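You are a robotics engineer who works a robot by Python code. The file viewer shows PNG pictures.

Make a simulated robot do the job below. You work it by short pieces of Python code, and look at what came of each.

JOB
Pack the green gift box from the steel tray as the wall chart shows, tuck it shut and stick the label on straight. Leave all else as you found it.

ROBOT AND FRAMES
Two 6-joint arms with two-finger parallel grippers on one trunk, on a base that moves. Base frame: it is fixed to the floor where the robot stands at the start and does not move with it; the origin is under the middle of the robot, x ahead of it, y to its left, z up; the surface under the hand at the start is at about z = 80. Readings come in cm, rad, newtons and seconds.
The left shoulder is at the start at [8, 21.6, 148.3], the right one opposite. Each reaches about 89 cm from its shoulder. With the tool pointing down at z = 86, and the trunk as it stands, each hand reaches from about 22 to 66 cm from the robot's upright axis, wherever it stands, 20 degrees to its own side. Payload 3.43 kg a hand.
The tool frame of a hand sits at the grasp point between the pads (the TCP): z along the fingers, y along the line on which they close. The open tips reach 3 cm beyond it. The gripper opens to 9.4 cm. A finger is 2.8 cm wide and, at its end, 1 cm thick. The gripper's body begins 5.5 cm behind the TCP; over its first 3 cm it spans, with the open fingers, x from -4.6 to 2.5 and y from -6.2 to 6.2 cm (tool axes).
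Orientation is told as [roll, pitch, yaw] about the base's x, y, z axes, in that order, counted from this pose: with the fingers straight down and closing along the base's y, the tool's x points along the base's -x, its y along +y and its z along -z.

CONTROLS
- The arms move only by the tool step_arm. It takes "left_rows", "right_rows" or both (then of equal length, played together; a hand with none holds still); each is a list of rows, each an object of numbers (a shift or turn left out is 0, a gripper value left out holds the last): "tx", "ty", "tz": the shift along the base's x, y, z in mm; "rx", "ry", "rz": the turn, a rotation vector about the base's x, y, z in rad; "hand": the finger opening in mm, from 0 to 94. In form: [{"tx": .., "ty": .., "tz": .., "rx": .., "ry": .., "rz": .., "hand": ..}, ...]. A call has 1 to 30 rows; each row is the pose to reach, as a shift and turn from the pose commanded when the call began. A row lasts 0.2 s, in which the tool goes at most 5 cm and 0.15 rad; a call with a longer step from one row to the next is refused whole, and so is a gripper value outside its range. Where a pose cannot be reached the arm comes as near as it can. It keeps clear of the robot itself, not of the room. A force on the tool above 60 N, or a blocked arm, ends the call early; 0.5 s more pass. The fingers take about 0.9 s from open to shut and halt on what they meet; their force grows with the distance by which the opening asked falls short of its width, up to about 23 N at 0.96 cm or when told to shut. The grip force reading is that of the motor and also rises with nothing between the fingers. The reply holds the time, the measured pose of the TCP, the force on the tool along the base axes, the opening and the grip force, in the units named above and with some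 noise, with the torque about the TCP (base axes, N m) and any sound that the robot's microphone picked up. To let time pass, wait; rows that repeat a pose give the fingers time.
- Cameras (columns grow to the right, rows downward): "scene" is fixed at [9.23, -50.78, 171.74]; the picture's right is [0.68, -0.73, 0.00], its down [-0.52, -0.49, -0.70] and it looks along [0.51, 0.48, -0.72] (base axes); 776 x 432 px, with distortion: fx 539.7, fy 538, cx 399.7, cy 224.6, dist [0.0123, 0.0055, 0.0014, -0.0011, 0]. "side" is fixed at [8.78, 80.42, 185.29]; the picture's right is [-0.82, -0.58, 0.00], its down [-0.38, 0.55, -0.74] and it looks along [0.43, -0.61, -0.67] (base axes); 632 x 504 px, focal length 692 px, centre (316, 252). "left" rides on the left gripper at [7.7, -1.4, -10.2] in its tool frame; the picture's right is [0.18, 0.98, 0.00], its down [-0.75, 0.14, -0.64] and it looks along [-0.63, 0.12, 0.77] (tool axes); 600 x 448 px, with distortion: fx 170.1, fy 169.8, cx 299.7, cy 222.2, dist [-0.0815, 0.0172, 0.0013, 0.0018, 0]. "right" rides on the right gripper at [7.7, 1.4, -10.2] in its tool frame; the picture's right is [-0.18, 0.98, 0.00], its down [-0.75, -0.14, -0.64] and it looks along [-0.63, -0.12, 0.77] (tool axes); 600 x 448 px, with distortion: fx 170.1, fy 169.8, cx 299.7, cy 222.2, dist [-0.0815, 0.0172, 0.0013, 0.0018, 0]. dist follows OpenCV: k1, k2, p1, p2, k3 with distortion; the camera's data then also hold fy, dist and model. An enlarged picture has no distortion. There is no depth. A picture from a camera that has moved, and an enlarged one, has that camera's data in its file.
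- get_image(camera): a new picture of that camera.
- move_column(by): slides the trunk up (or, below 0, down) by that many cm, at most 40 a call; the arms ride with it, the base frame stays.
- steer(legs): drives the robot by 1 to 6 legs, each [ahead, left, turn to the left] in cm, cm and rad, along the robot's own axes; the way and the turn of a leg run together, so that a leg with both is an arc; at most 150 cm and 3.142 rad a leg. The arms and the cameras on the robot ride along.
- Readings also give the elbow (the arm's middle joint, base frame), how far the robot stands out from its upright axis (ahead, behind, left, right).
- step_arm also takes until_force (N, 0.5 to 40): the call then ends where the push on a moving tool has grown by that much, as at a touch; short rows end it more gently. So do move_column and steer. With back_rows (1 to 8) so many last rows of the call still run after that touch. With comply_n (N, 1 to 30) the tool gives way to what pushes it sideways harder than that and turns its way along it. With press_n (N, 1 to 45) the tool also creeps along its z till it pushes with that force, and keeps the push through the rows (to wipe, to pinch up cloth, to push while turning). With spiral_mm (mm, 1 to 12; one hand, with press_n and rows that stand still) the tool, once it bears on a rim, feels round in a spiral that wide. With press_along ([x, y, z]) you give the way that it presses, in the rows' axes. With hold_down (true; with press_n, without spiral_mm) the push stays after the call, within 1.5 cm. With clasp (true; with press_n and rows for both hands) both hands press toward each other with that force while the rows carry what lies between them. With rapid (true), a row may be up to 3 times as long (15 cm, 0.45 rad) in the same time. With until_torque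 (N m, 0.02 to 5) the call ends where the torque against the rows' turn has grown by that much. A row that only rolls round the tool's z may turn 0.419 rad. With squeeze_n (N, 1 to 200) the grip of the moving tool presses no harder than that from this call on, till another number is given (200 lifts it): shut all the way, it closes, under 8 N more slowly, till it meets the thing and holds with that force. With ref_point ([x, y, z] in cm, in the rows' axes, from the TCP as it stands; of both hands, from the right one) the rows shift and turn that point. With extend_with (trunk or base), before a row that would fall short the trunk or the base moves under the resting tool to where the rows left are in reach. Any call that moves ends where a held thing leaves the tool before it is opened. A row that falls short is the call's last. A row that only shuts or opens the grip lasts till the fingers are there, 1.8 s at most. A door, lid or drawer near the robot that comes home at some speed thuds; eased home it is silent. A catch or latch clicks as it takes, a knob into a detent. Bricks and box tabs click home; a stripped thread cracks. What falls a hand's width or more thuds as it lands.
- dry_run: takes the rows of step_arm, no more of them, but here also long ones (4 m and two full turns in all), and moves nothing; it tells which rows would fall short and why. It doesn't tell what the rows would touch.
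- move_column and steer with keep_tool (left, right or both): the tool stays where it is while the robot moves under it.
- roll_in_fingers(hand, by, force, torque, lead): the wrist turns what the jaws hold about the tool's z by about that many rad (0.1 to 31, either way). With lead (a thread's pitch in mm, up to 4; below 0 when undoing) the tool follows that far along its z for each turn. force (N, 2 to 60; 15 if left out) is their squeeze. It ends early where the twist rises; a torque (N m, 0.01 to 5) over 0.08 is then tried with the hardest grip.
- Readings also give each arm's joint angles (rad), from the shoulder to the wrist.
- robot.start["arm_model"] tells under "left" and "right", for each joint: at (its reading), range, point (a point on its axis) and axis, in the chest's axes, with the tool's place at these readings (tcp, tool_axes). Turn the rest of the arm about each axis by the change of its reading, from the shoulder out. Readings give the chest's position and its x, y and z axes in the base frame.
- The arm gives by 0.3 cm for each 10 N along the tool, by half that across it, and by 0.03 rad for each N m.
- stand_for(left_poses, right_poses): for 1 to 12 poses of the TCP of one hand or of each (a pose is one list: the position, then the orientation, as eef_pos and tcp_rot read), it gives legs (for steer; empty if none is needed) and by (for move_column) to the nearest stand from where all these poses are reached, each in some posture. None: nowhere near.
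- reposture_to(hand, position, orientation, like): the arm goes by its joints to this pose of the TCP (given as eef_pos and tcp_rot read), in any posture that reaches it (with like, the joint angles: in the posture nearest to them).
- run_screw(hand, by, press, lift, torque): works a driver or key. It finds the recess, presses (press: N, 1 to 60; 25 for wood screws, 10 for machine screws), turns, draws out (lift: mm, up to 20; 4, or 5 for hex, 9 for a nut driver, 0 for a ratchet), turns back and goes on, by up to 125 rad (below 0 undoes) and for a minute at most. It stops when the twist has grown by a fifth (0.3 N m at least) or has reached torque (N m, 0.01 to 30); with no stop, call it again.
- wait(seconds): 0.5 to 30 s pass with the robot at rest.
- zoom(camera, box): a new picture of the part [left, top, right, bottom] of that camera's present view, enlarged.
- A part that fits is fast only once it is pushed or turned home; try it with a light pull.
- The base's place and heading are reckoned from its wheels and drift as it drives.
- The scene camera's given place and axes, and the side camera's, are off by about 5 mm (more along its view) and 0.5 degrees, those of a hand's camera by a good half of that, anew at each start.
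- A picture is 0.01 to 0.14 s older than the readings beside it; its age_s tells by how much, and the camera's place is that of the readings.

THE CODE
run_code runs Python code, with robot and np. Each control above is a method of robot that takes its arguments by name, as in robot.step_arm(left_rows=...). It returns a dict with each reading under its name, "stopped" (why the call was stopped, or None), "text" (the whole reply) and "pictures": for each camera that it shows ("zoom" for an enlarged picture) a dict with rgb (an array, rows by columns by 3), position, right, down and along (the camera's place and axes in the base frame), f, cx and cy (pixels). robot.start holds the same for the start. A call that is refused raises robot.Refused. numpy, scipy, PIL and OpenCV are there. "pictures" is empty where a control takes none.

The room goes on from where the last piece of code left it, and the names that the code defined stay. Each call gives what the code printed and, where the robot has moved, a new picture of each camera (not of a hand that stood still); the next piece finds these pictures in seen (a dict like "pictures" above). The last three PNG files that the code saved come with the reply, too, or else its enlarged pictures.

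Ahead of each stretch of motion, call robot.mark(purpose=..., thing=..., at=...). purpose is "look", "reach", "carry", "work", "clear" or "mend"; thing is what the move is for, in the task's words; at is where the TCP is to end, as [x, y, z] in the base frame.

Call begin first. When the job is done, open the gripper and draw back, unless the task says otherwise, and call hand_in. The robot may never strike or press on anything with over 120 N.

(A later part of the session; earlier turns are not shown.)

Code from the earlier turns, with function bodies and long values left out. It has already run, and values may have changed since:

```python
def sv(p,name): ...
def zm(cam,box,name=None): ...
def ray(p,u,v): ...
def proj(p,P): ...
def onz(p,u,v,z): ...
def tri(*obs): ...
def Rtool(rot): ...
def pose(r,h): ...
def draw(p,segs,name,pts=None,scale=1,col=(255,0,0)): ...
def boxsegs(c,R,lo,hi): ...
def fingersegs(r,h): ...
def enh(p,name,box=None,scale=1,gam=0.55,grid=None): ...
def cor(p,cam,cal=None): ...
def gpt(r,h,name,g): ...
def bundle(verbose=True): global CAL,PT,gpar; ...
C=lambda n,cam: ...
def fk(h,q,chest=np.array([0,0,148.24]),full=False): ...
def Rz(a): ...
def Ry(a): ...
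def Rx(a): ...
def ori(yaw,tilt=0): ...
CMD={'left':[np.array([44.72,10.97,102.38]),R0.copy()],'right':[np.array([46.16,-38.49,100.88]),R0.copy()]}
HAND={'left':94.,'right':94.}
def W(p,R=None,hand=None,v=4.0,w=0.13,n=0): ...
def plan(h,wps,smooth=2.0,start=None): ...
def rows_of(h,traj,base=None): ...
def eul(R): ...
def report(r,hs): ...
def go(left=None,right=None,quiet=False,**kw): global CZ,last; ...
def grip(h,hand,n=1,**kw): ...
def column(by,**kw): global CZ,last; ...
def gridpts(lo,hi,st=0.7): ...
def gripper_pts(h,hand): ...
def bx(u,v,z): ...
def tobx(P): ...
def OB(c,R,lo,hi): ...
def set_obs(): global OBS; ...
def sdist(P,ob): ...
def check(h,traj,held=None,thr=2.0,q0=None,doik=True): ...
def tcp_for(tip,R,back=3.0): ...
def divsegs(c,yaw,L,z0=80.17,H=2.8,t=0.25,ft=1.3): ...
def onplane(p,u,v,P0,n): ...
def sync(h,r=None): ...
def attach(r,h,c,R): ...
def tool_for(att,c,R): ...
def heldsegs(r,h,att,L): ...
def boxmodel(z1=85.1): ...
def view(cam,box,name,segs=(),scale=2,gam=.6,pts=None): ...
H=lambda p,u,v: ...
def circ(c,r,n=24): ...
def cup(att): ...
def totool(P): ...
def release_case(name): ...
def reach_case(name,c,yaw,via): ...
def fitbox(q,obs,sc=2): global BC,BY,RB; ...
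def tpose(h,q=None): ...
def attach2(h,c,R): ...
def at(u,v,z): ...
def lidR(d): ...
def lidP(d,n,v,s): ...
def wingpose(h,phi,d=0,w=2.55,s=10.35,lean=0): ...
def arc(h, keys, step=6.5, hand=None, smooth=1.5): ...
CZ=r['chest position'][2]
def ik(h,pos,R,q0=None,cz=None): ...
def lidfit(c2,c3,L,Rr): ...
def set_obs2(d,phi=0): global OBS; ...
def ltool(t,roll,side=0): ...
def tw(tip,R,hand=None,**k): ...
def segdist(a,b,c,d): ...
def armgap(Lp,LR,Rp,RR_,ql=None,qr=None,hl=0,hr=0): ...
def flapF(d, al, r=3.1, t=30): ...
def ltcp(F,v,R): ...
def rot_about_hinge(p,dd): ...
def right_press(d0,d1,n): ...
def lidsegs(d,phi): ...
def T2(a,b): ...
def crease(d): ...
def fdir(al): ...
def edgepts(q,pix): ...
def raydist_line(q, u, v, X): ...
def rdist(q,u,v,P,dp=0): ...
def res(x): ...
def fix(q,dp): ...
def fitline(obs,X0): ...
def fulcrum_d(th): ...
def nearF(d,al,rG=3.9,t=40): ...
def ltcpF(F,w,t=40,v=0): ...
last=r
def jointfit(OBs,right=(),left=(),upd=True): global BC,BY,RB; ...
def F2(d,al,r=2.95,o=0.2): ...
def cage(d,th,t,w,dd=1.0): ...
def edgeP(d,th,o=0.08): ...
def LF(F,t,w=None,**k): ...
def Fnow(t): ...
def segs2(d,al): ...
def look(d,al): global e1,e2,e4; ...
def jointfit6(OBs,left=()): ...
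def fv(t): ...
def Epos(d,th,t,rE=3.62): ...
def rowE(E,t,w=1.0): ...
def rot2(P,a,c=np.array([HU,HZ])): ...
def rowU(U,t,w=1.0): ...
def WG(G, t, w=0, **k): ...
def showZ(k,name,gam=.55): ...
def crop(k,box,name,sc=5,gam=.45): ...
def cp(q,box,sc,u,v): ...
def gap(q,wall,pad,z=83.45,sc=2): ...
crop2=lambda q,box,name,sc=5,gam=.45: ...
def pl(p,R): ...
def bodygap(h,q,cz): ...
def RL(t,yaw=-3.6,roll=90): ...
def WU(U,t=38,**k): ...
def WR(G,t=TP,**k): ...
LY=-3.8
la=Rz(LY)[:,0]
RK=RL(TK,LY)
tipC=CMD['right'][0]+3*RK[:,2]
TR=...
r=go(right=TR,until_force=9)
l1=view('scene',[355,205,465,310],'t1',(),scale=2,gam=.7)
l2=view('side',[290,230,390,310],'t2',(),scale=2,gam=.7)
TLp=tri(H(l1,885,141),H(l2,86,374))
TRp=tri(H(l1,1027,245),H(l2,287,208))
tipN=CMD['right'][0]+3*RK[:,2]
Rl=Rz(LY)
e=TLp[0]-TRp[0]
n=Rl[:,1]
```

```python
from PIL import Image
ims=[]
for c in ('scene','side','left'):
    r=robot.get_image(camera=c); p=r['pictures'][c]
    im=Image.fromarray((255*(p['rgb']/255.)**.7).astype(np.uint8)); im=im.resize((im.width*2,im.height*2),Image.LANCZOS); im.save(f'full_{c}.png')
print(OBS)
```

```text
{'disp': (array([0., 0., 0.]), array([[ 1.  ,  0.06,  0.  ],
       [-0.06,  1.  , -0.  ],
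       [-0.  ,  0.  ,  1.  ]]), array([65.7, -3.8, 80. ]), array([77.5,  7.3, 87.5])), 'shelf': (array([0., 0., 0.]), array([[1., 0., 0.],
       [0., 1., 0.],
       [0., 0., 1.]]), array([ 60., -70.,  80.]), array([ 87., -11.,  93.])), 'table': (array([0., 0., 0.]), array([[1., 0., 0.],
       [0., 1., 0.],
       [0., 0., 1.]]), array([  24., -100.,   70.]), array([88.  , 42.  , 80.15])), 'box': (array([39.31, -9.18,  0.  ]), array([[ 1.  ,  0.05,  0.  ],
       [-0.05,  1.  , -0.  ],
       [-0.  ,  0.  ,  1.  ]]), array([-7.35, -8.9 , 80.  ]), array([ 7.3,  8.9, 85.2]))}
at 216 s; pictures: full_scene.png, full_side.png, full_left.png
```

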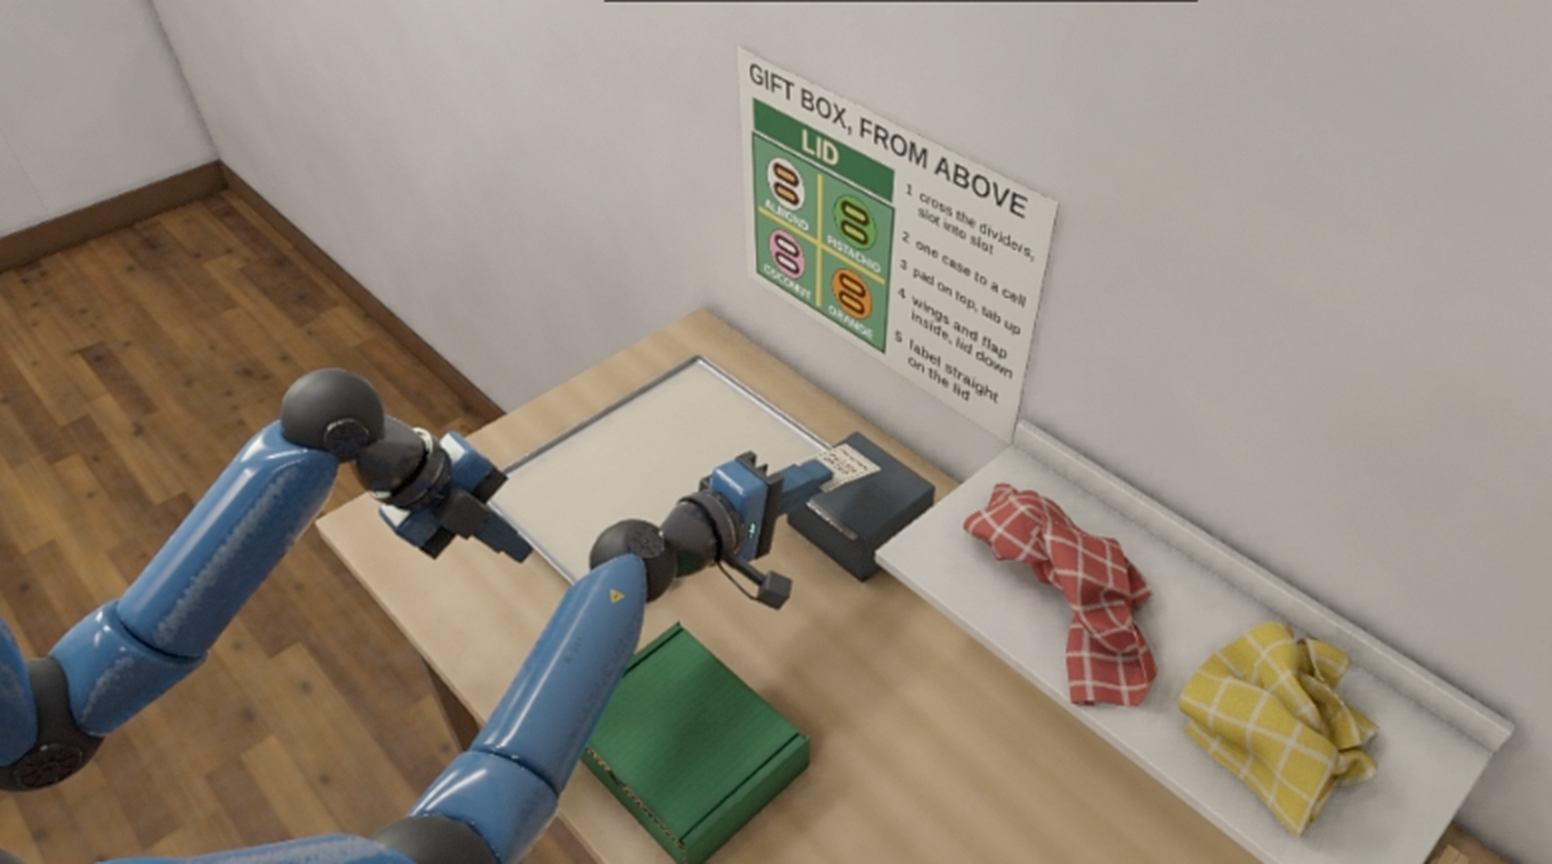

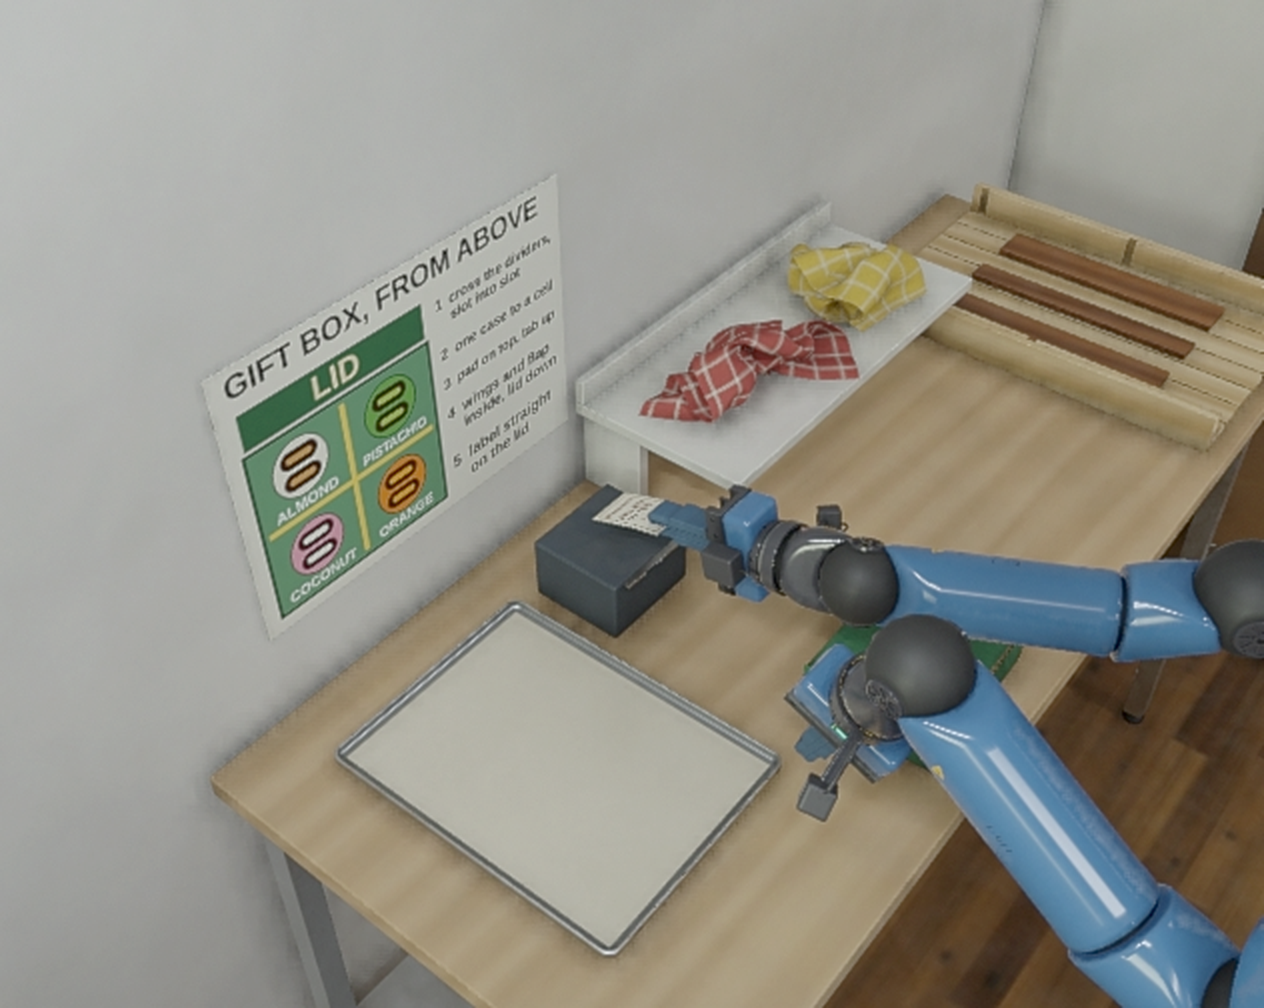

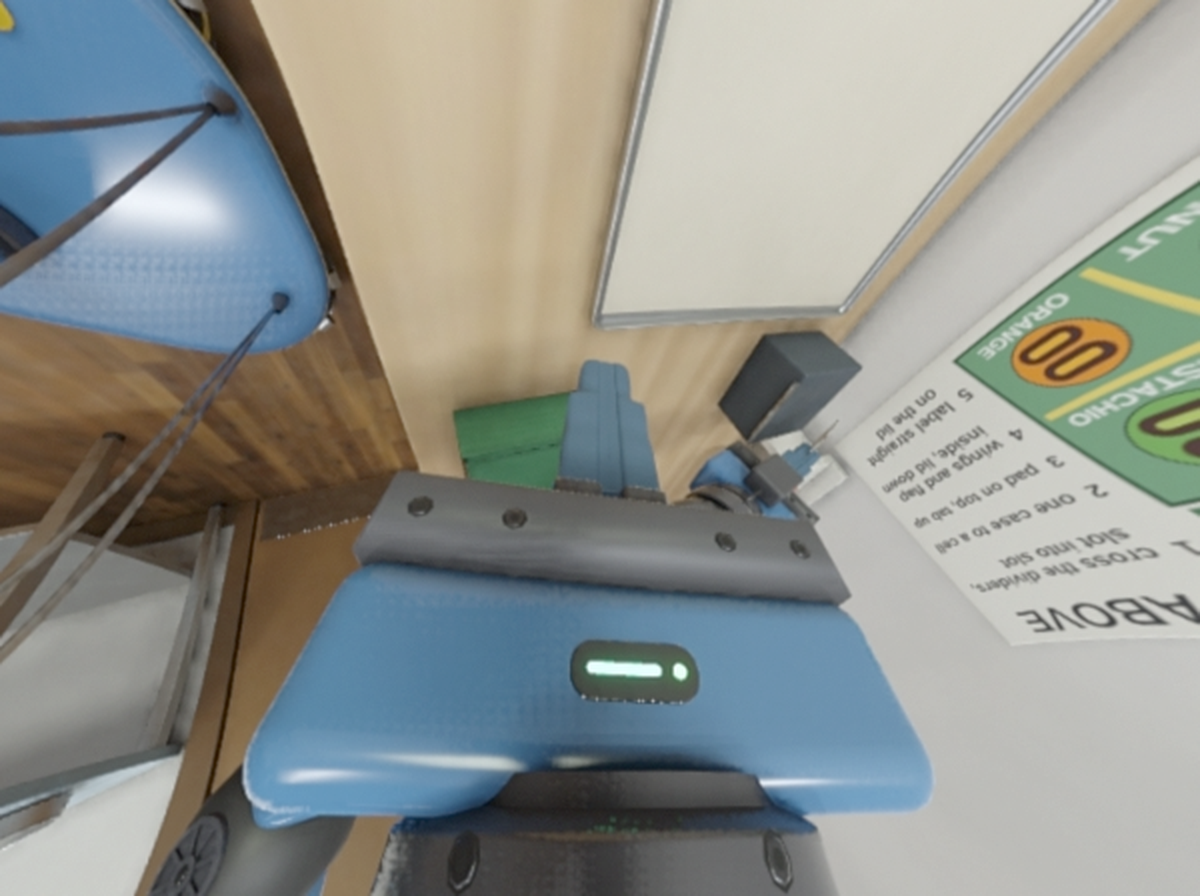

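```python
RP=RL(77,-2.5)
tip0=CMD['right'][0]+3*CMD['right'][1][:,2]; print(tip0)
trR=plan('right',[tw(bx(4.0,1.2,91.2),RP,v=3.5),tw(bx(-2.05,0,88.6),RP,v=2.5)],smooth=2.5)
q=check('right',trR,thr=4)
for t in (0,5,10):
  for side in (0,-8):
    for u in (3.0,0,-3.2):
        R=ltool(t,-90,side); qq,e=ik('left',tcp_for(bx(u,0,85.1),R),R,np.array(last['left_joint angles']),CZ)
        print(t,side,u,qq,round(e,2))
R=ltool(0,-90)
print(armgap(tcp_for(bx(2.9,0,85.2),R),R,tcp_for(bx(-2.3,0,86.5),RP),RP,np.array(last['left_joint angles']),q))
trR2=plan('right',[tw(bx(-2.3,0,86.5),RP,v=1),tw(bx(-5.5,0,86.6),RP,v=1.5),tw(bx(-7,-6,92),RP,v=3)],start=trR[-1],smooth=1)
print(robot.dry_run(right_rows=rows_of('right',(trR+trR2)[:30]))['text'])
```

```text
[65.45 -2.45 93.24]
12 rows; close: {('body', 'box'): (np.float64(1.8), 8), ('fing', 'box'): (np.float64(2.33), 11)} ik 0.0 maxdq 0.13 [-0.68 -0.38  0.    1.9  -1.29 -0.73 -0.17]
0 0 3.0 [-0.61  0.56  0.    1.21  0.   -1.78 -1.01] 0.0
0 0 0 [-0.64  0.48  0.    1.35  0.   -1.83 -0.98] 0.0
0 0 -3.2 [-0.67  0.41  0.    1.47  0.   -1.88 -0.94] 0.0
0 -8 3.0 [-0.55  0.51  0.    1.3   0.12 -1.74 -1.04] 0.0
0 -8 0 [-0.58  0.43  0.    1.42  0.12 -1.78 -1.  ] 0.0
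0 -8 -3.2 [-0.62  0.35  0.    1.54  0.12 -1.82 -0.96] 0.0
5 0 3.0 [-0.63  0.51  0.    1.3  -0.05 -1.74 -1.  ] 0.0
5 0 0 [-0.66  0.43  0.    1.42 -0.05 -1.79 -0.97] 0.0
5 0 -3.2 [-0.7   0.36  0.    1.54 -0.05 -1.83 -0.93] 0.0
5 -8 3.0 [-0.57  0.46  0.    1.38  0.08 -1.69 -1.03] 0.0
5 -8 0 [-0.6   0.38  0.    1.5   0.07 -1.73 -1.  ] 0.0
5 -8 -3.2 [-0.64  0.31  0.    1.61  0.07 -1.77 -0.96] 0.0
10 0 3.0 [-0.65  0.46  0.    1.38 -0.1  -1.69 -0.99] 0.0
10 0 0 [-0.68  0.39  0.    1.49 -0.1  -1.73 -0.96] 0.0
10 0 -3.2 [-0.73  0.31  0.    1.6  -0.11 -1.77 -0.92] 0.0
10 -8 3.0 [-0.59  0.4   0.    1.46  0.03 -1.64 -1.03] 0.0
10 -8 0 [-0.63  0.33  0.    1.56  0.02 -1.67 -1.  ] 0.0
10 -8 -3.2 [-0.67  0.26  0.    1.67  0.01 -1.71 -0.96] 0.0
{'hands': np.float64(3.6), 'Lhand_Rfore': np.float64(17.9), 'Rhand_Lfore': np.float64(9.3), 'fore': np.float64(10.9), 'e': np.float64(0.0), 'ql': array([-0.61,  0.56,  0.  ,  1.22,  0.  , -1.78, -1.01])}
every row is in reach
at 216 s; pictures: scene, side
```

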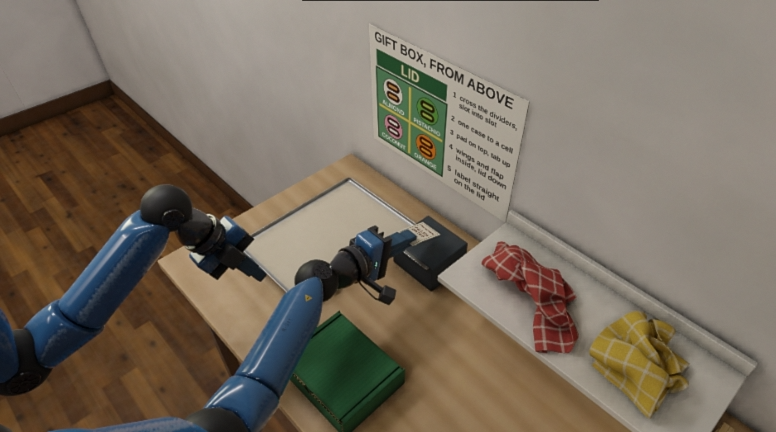

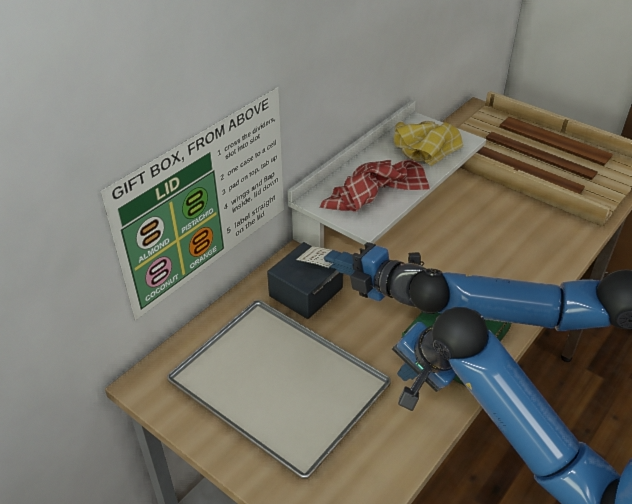

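```python
RV=ltool(0,-90)
trR=plan('right',[tw(bx(2.5,1.0,91.3),RP,v=3.5),tw(bx(-2.05,0,88.6),RP,v=2.0)],smooth=2.5)
trL=plan('left',[W(CMD['left'][0],n=4.5),tw(bx(3.4,6,92),RV,v=3.5),tw(bx(3.2,0.5,90.5),RV,v=2.5)],smooth=2.5)
n=max(len(trR),len(trL)); print(len(trR),len(trL))
ql=np.array(last['left_joint angles']); qr=np.array(last['right_joint angles']); ok=True
for i in range(n):
    a=trL[min(i,len(trL)-1)]; b=trR[min(i,len(trR)-1)]
    g=armgap(a[0],a[1],b[0],b[1],ql,qr); ql=g.pop('ql'); print(i,{k:float(v) for k,v in g.items()})
    ok&= g['hands']>3 and g['Lhand_Rfore']>2 and g['Rhand_Lfore']>2 and g['fore']>2
check('right',trR,thr=4); check('left',trL,thr=4)
if ok:
    robot.mark(purpose='carry',thing='label',at=[float(x) for x in trR[-1][0]])
    r=go(left=trL,right=trR)
```

```text
13 15
0 {'hands': 7.0, 'Lhand_Rfore': 7.1, 'Rhand_Lfore': 16.9, 'fore': 16.3, 'e': 0.0}
1 {'hands': 7.1, 'Lhand_Rfore': 7.1, 'Rhand_Lfore': 16.5, 'fore': 16.3, 'e': 0.0}
2 {'hands': 7.8, 'Lhand_Rfore': 7.5, 'Rhand_Lfore': 16.2, 'fore': 16.2, 'e': 0.0}
3 {'hands': 8.4, 'Lhand_Rfore': 8.2, 'Rhand_Lfore': 16.3, 'fore': 16.2, 'e': 0.0}
4 {'hands': 9.1, 'Lhand_Rfore': 9.0, 'Rhand_Lfore': 16.4, 'fore': 16.4, 'e': 0.0}
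5 {'hands': 9.9, 'Lhand_Rfore': 9.6, 'Rhand_Lfore': 16.0, 'fore': 15.9, 'e': 0.0}
6 {'hands': 8.4, 'Lhand_Rfore': 10.3, 'Rhand_Lfore': 14.8, 'fore': 14.7, 'e': 0.0}
7 {'hands': 6.4, 'Lhand_Rfore': 11.7, 'Rhand_Lfore': 13.4, 'fore': 13.2, 'e': 0.0}
8 {'hands': 5.2, 'Lhand_Rfore': 13.4, 'Rhand_Lfore': 12.5, 'fore': 12.1, 'e': 0.0}
9 {'hands': 6.3, 'Lhand_Rfore': 15.5, 'Rhand_Lfore': 11.6, 'fore': 11.5, 'e': 0.0}
10 {'hands': 4.8, 'Lhand_Rfore': 17.5, 'Rhand_Lfore': 11.2, 'fore': 11.4, 'e': 0.0}
11 {'hands': 4.3, 'Lhand_Rfore': 18.5, 'Rhand_Lfore': 10.9, 'fore': 11.3, 'e': 0.0}
12 {'hands': 4.2, 'Lhand_Rfore': 18.6, 'Rhand_Lfore': 10.3, 'fore': 11.0, 'e': 0.0}
13 {'hands': 4.1, 'Lhand_Rfore': 18.5, 'Rhand_Lfore': 9.9, 'fore': 10.7, 'e': 0.0}
14 {'hands': 4.0, 'Lhand_Rfore': 18.4, 'Rhand_Lfore': 9.8, 'fore': 10.6, 'e': 0.0}
13 rows; close: {('body', 'box'): (np.float64(2.29), 9), ('fing', 'box'): (np.float64(2.33), 12)} ik 0.0 maxdq 0.12 [-0.68 -0.38  0.    1.9  -1.29 -0.73 -0.17]
15 rows; close: {} ik 0.0 maxdq 0.15 [-0.6   0.59  0.    1.34  0.   -1.93 -1.02]
left pos [42.67 -8.73 93.37] rpy [ -0.97   0.29 -92.65] err [ 0.14  0.1  -0.13] [0.33 0.96 0.01] open 0.03 grip 2.9 F [0.5, -0.1, 0.4] q [-0.59  0.6   0.    1.32  0.   -1.93 -1.02]
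right pos [34.45 -8.82 89.38] rpy [-77.29   0.    87.03] err [0.1  0.14 0.11] [-0.01 -0.29 -0.47] open 0.04 grip 18.6 F [0.9, 0.0, -0.5] q [-0.68 -0.38  0.    1.89 -1.3  -0.74 -0.16]
t 219.2 chest [-10.29, 0.07, 134.4] stopped None []
at 219 s; pictures: scene, right, left, side
```

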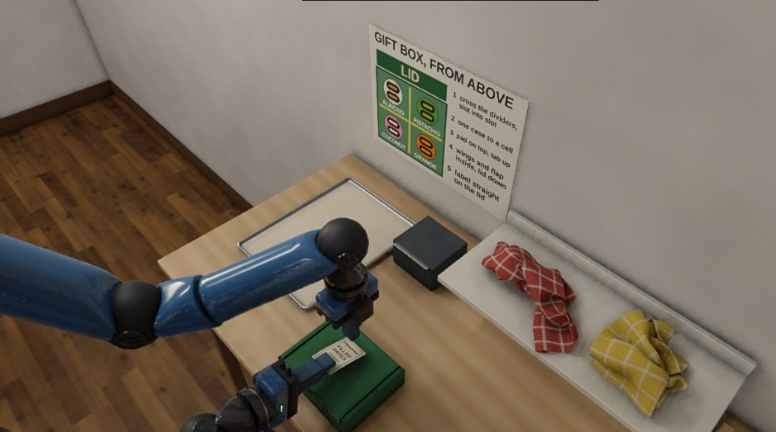

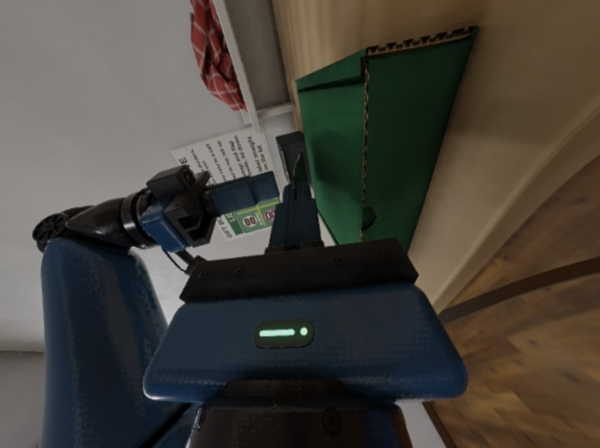

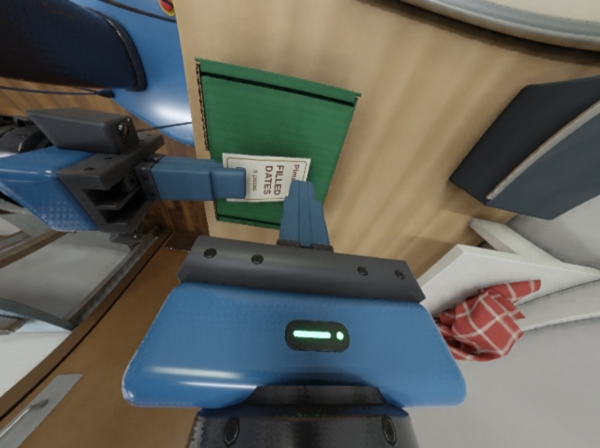

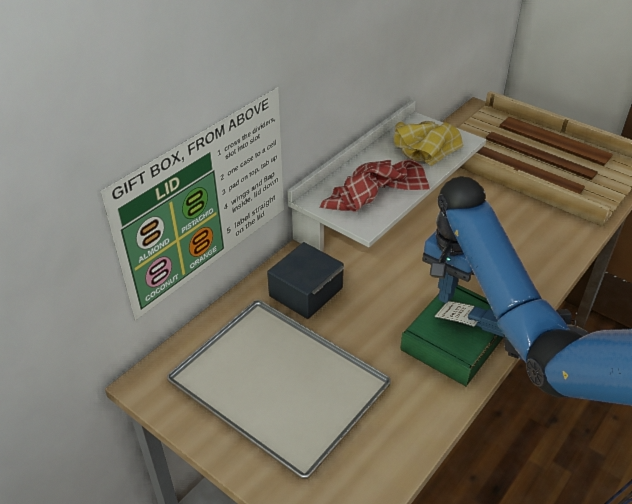

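```python
def boxsegs(z=85.1):
    c=[bx(-7.27,-8.85,z),bx(7.27,-8.85,z),bx(7.27,8.85,z),bx(-7.27,8.85,z)]
    return [(c[i],c[(i+1)%4]) for i in range(4)]
pR,RR_=pose(last,'right'); tipN=pR+3*RR_[:,2]
def labsegs(tip,yaw):
    A=Rz(yaw); prof=[(-1.9,.4),(0.7,-.2),(2.2,-.7),(3.9,-1.35),(6.12,-2.15)]; S=[]
    for s in (-2.5,2.5):
        P=[tip+A@np.array([a,s,b]) for a,b in prof]; S+=list(zip(P[:-1],P[1:]))
    for a,b in (prof[0],prof[-1]): S.append((tip+A@np.array([a,-2.5,b]),tip+A@np.array([a,2.5,b])))
    return S
S=boxsegs()+labsegs(tipN,-2.9)
qs=view('scene',[270,312,420,432],'s1',S)
qd=view('side',[392,275,522,390],'d1',S)
ql_=view('left',[185,50,385,240],'l1',S)
print(tobx(tipN),qs['rgb'].shape,qd['rgb'].shape,ql_['rgb'].shape)
```

```text
[-1.95  0.12 88.72] (436, 776, 3) (504, 632, 3) (447, 600, 3)
at 219 s; pictures: s1.png, d1.png, l1.png
```

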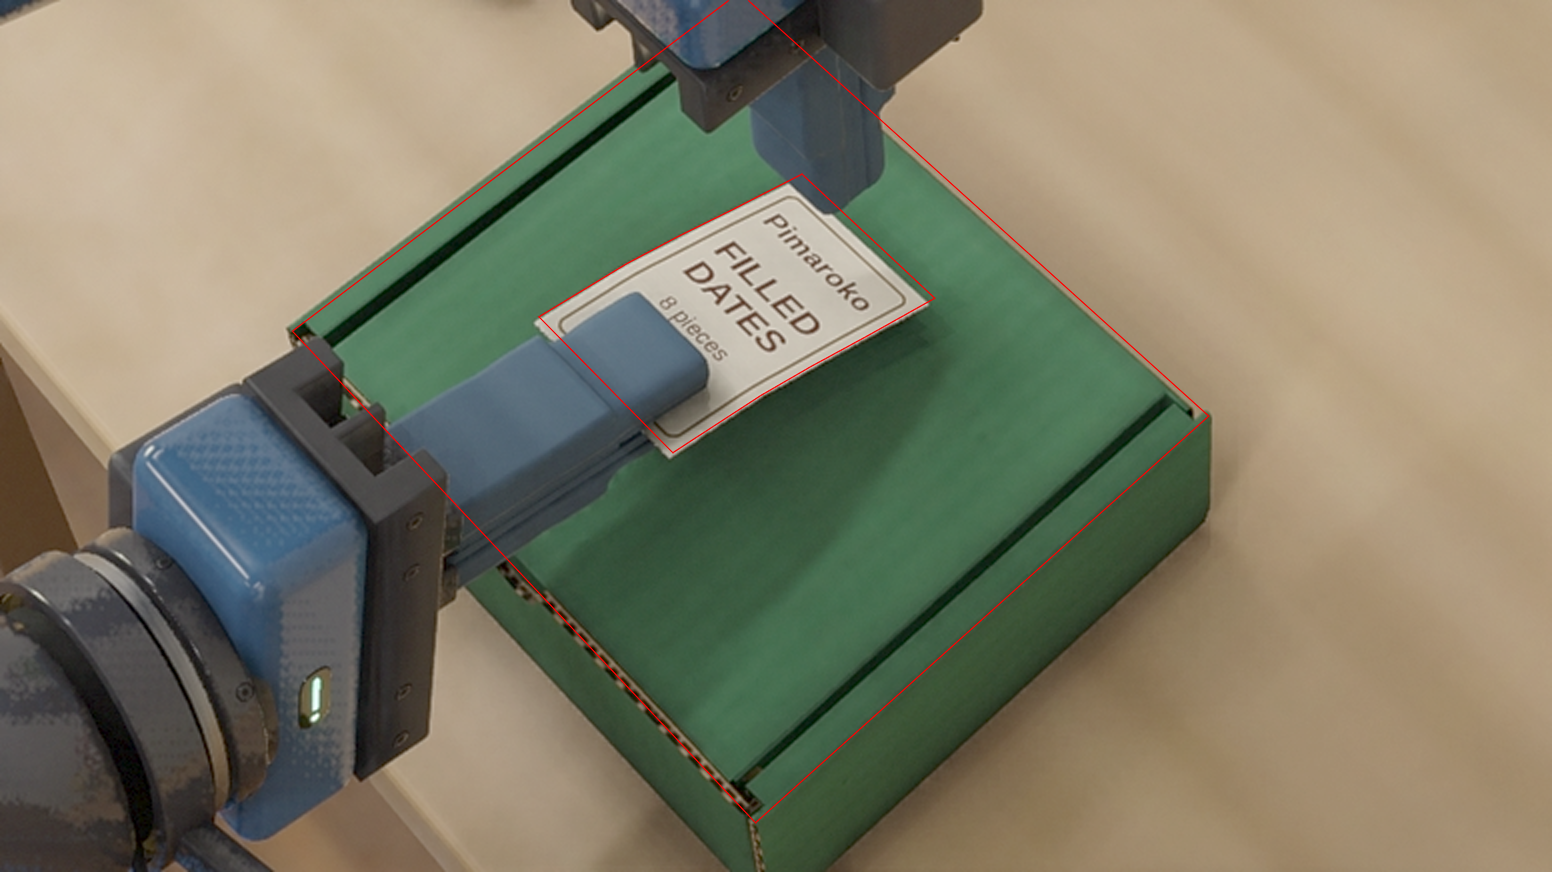

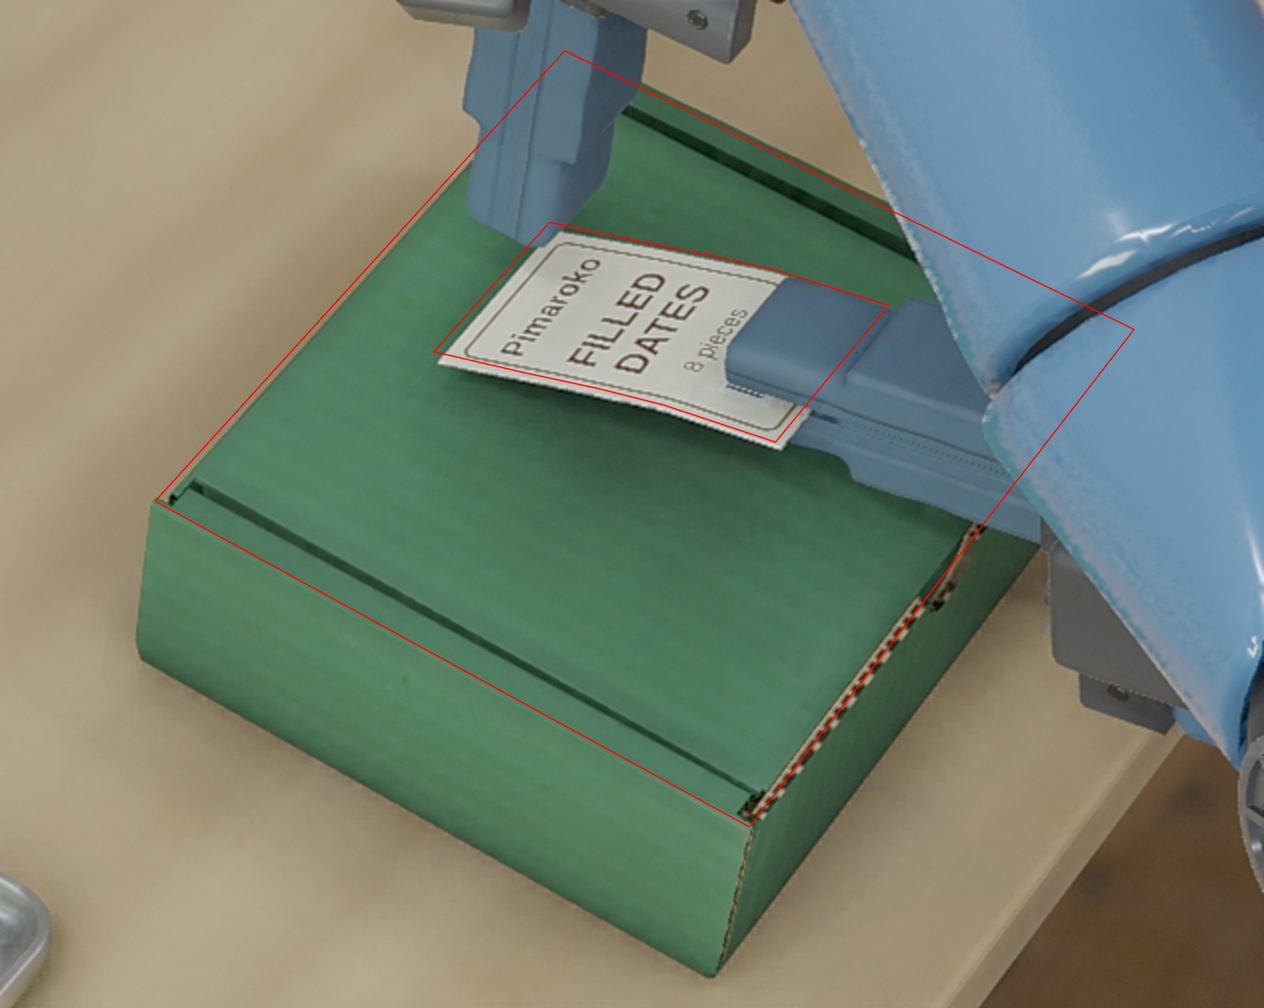

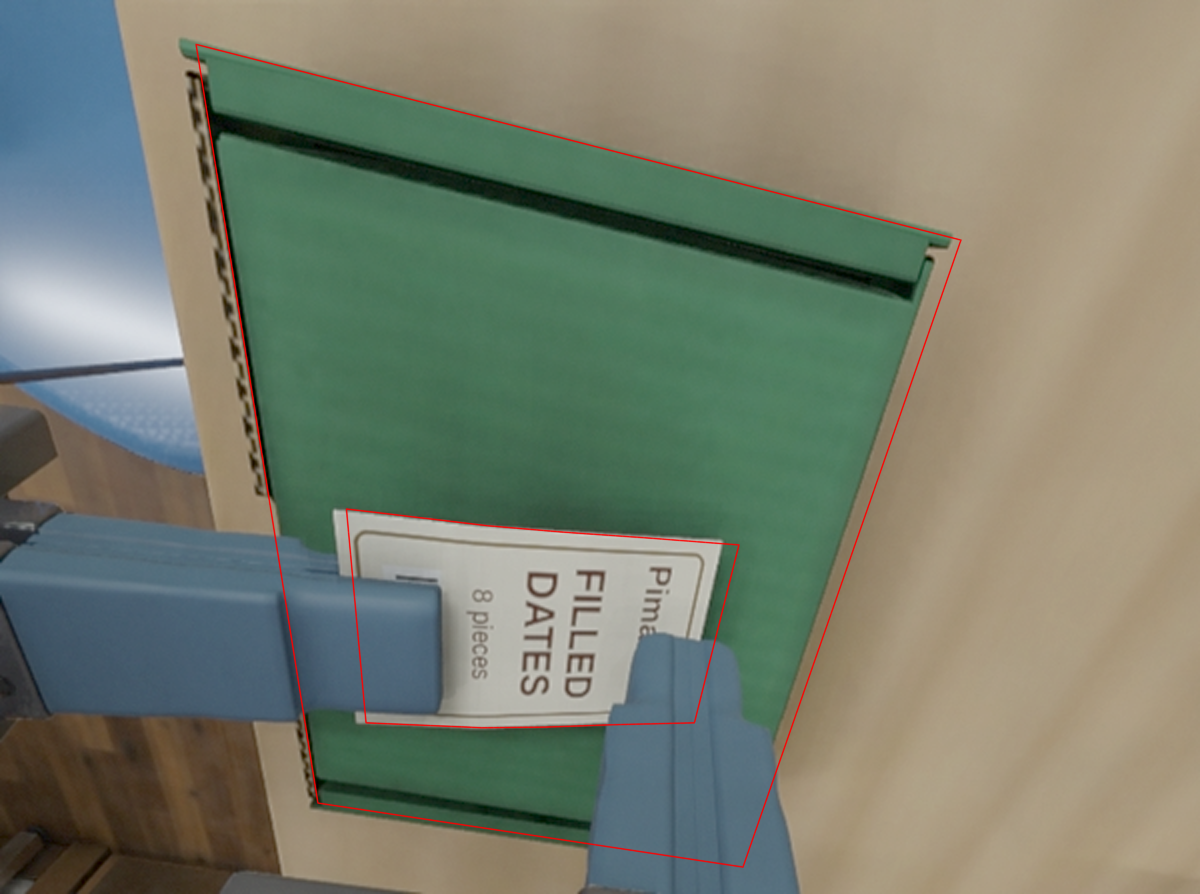

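```python
RP2=RL(77,-2.35)
trR=plan('right',[tw(bx(-2.05,-0.1,87.3),RP2,v=0.7),tw(bx(-2.28,-0.1,86.4),RP2,v=0.5)],smooth=1.5)
trL=plan('left',[W(CMD['left'][0],n=1),tw(bx(2.85,-0.05,86.4),RV,v=1.0)],smooth=1.5)
print(len(trR),len(trL))
robot.mark(purpose='carry',thing='label',at=[float(x) for x in trR[-1][0]])
r=go(left=trL,right=trR)
trL=plan('left',[tw(bx(2.85,-0.05,84.5),RV,v=0.22)],smooth=0.5)
robot.mark(purpose='work',thing='label',at=[float(x) for x in tcp_for(bx(2.85,-0.05,85.0),RV)])
r=go(left=trL,until_force=5)
pL,RL_=pose(last,'left'); print('left tip',tobx(pL+3*RL_[:,2])); print(r['text'][:600])
qs=view('scene',[270,312,420,432],'s1',boxsegs())
qd=view('side',[392,275,522,390],'d1',boxsegs())
qr=view('right',[220,60,400,250],'r1',[])
```

```text
6 7
left pos [42.23 -9.26 89.24] rpy [ -0.97   0.29 -92.65] err [ 0.07  0.1  -0.16] [0.33 0.96 0.01] open 0.03 grip 2.6 F [-0.5, -0.3, 0.4] q [-0.6   0.58  0.    1.23  0.   -1.82 -1.01]
right pos [34.02 -8.99 87.05] rpy [-77.29   0.    87.03] err [-0.09  0.06 -0.02] [-0.01 -0.29 -0.62] open 0.04 grip 19.2 F [-0.1, 0.2, -0.1] q [-0.69 -0.37  0.    1.81 -1.38 -0.73 -0.06]
t 220.9 chest [-10.29, 0.06, 134.4] stopped None []
left pos [42.34 -9.36 88.48] rpy [ -0.97   0.29 -92.65] err [0. 0. 0.] [0. 0. 0.] open 0.03 grip 2.7 F [-0.5, 0.1, 1.1] q [-0.6   0.57  0.    1.2   0.   -1.79 -1.01]
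t 222.9 chest [-10.3, 0.07, 134.4] stopped stopped in row 8 (left hand): the force on the tool changed by as much as was asked; the commanded pose now lies on the row's line, as far along as the tool got []
left tip [ 2.98 -0.02 85.48]
time_s: 222.9
left_eef_pos: [42.34, -9.36, 88.48]
left_tcp_rot: [-0.017, 0.005, -1.617]
left_contact_force: [-0.5, 0.1, 1.1]
left_torque: [0.0, -0.03, 0.02]
left_opening: 0.03
left_grasp_force: 2.7
left_joint angles: [-0.604, 0.574, 0.0, 1.203, 0.003, -1.794, -1.012]
left_elbow: [16.39, 8.43, 105.97]
right_eef_pos: [34.05, -8.99, 87.03]
right_tcp_rot: [-1.349, 0.0, 1.519]
right_contact_force: [0.2, 0.7, 0.1]
right_torque: [-0.01, 0.0, -0.02]
right_opening: 0.04
right_grasp_force: 19.0
right_joint angles: [-0.684, -0.372, 0.0, 1.815, -1.381, -0.73, -0.058]
right_elbow: [-9.64, -27.51, 99.31]
le
at 223 s; pictures: scene, right, left, side, s1.png, d1.png, r1.png
```

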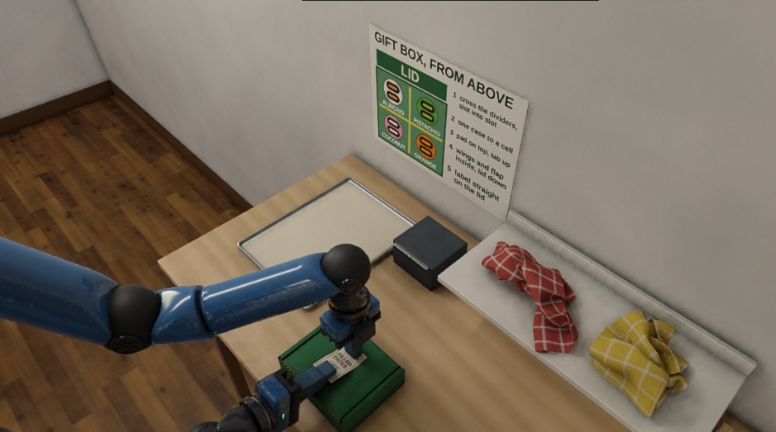

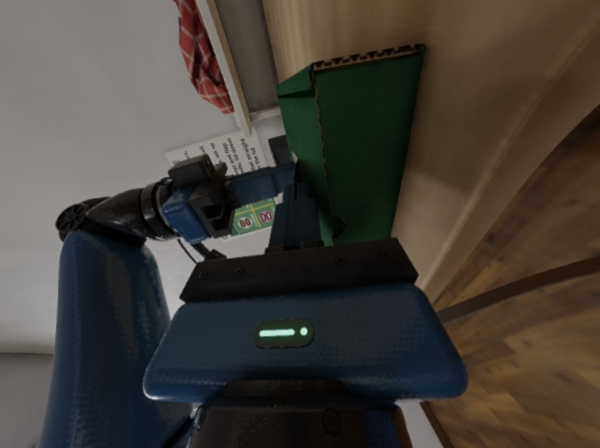

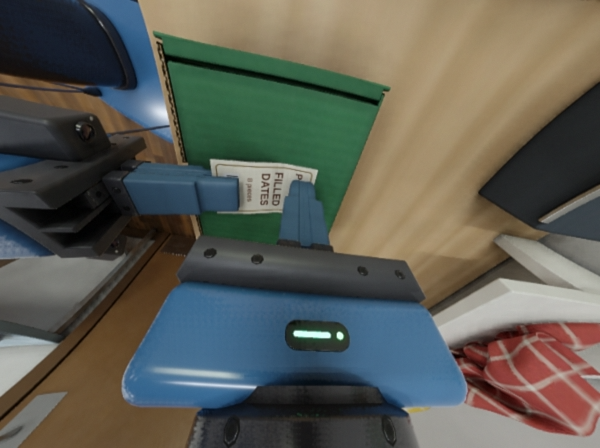

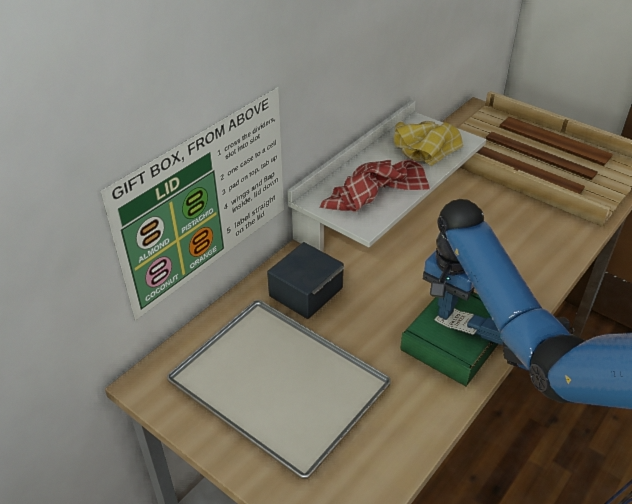

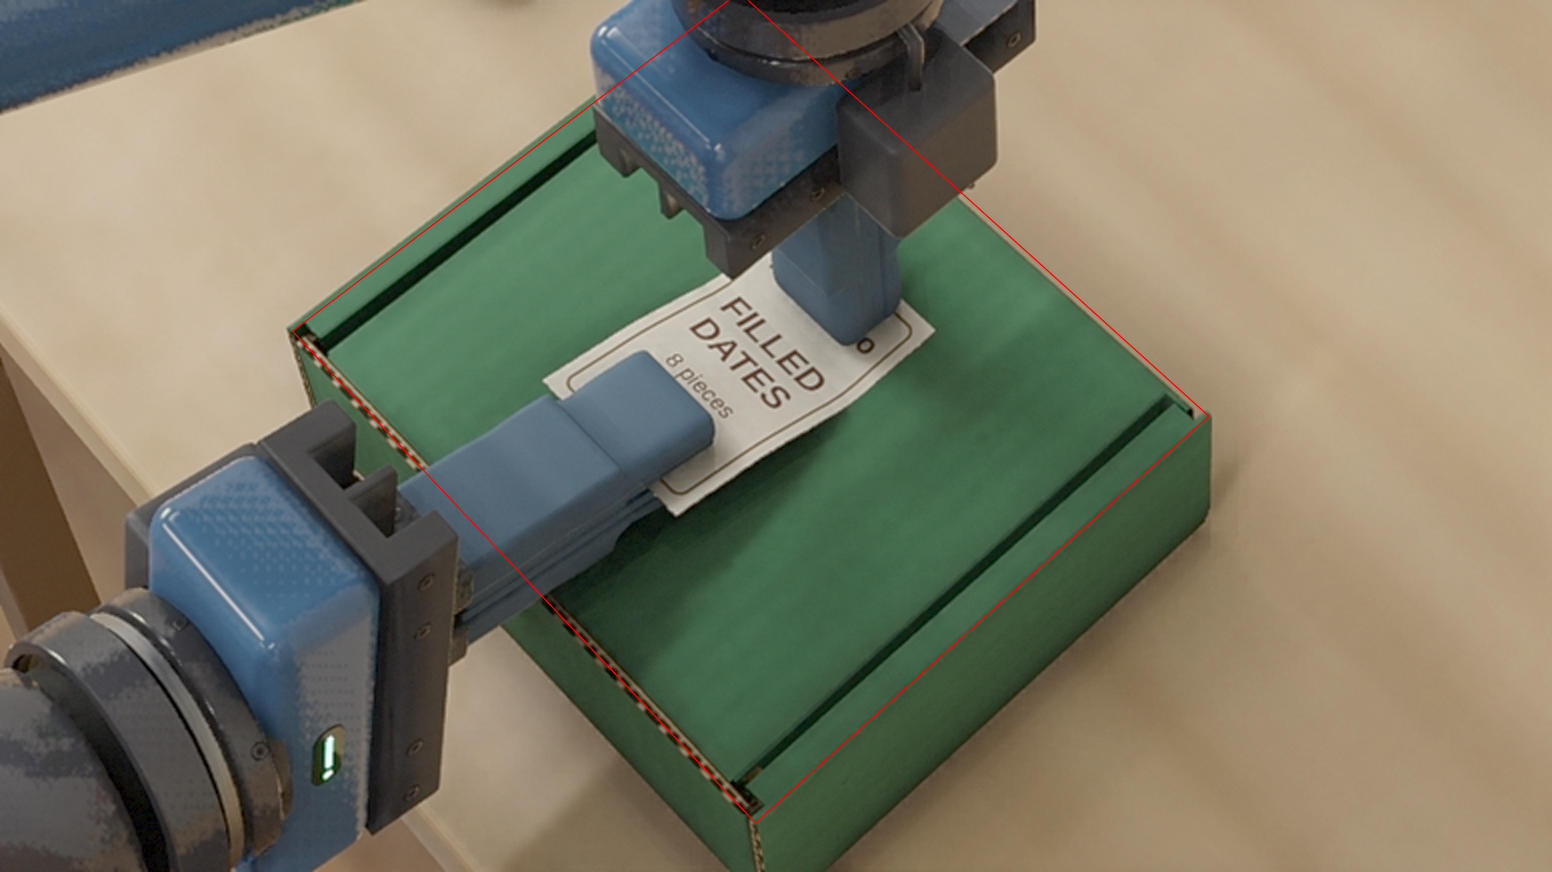

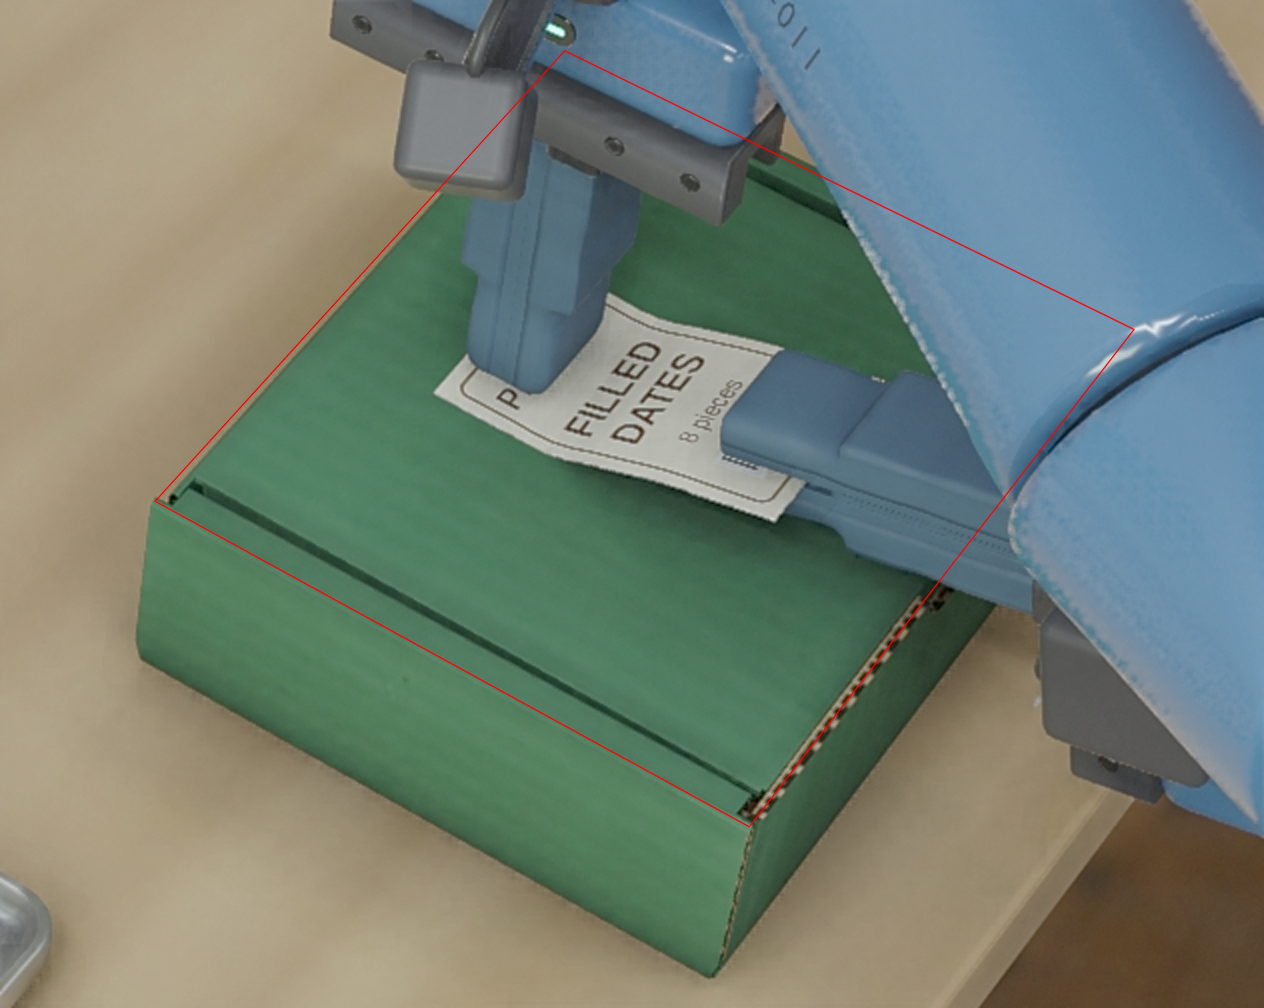

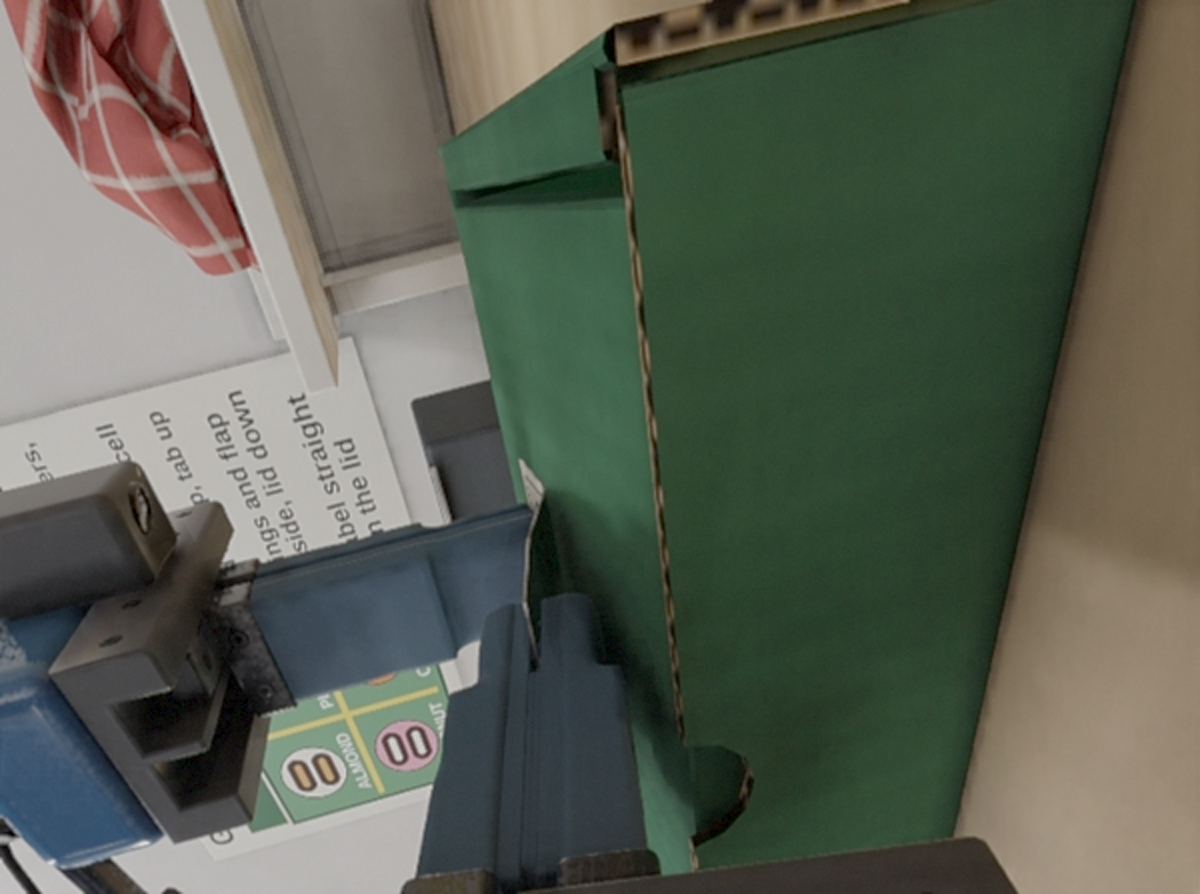

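```python
for z in (85.2,85.45):
    a=tobx(onz(*H(qs,935,330),z)); b=tobx(onz(*H(qs,845,403),z))
    c=tobx(onz(*H(qd,435,392),z)); d=tobx(onz(*H(qd,540,449),z)); 
    print(z,a,b,c,d,'far edge yaw',np.degrees(np.arctan2(a[0]-c[0],c[1]-a[1])))
# near corners
print(tobx(tri(H(qs,543,380),H(qd,778,520))[0]), tri(H(qs,543,380),H(qd,778,520))[1])
print(tobx(tri(H(qs,676,516),H(qd,880,377))[0]), tri(H(qs,676,516),H(qd,880,377))[1])
ql_=view('left',[190,120,350,240],'l1',[(bx(-4.3,s,85.25),bx(4.2,s,85.25)) for s in (-2.5,2.5)]+[(bx(4.2,-2.5,85.25),bx(4.2,2.5,85.25))])
```

```text
85.2 [ 4.08 -2.44 85.2 ] [ 1.15 -2.39 85.2 ] [ 4.05  2.44 85.2 ] [ 1.37  2.49 85.2 ] far edge yaw 0.25309266364340677
85.45 [ 3.98 -2.56 85.45] [ 1.06 -2.5  85.45] [ 3.96  2.65 85.45] [ 1.28  2.7  85.45] far edge yaw 0.2705091235336511
[-4.19  2.47 86.76] [0.03 0.03]
[-4.08 -2.53 86.76] [0.08 0.08]
at 223 s; pictures: l1.png
```

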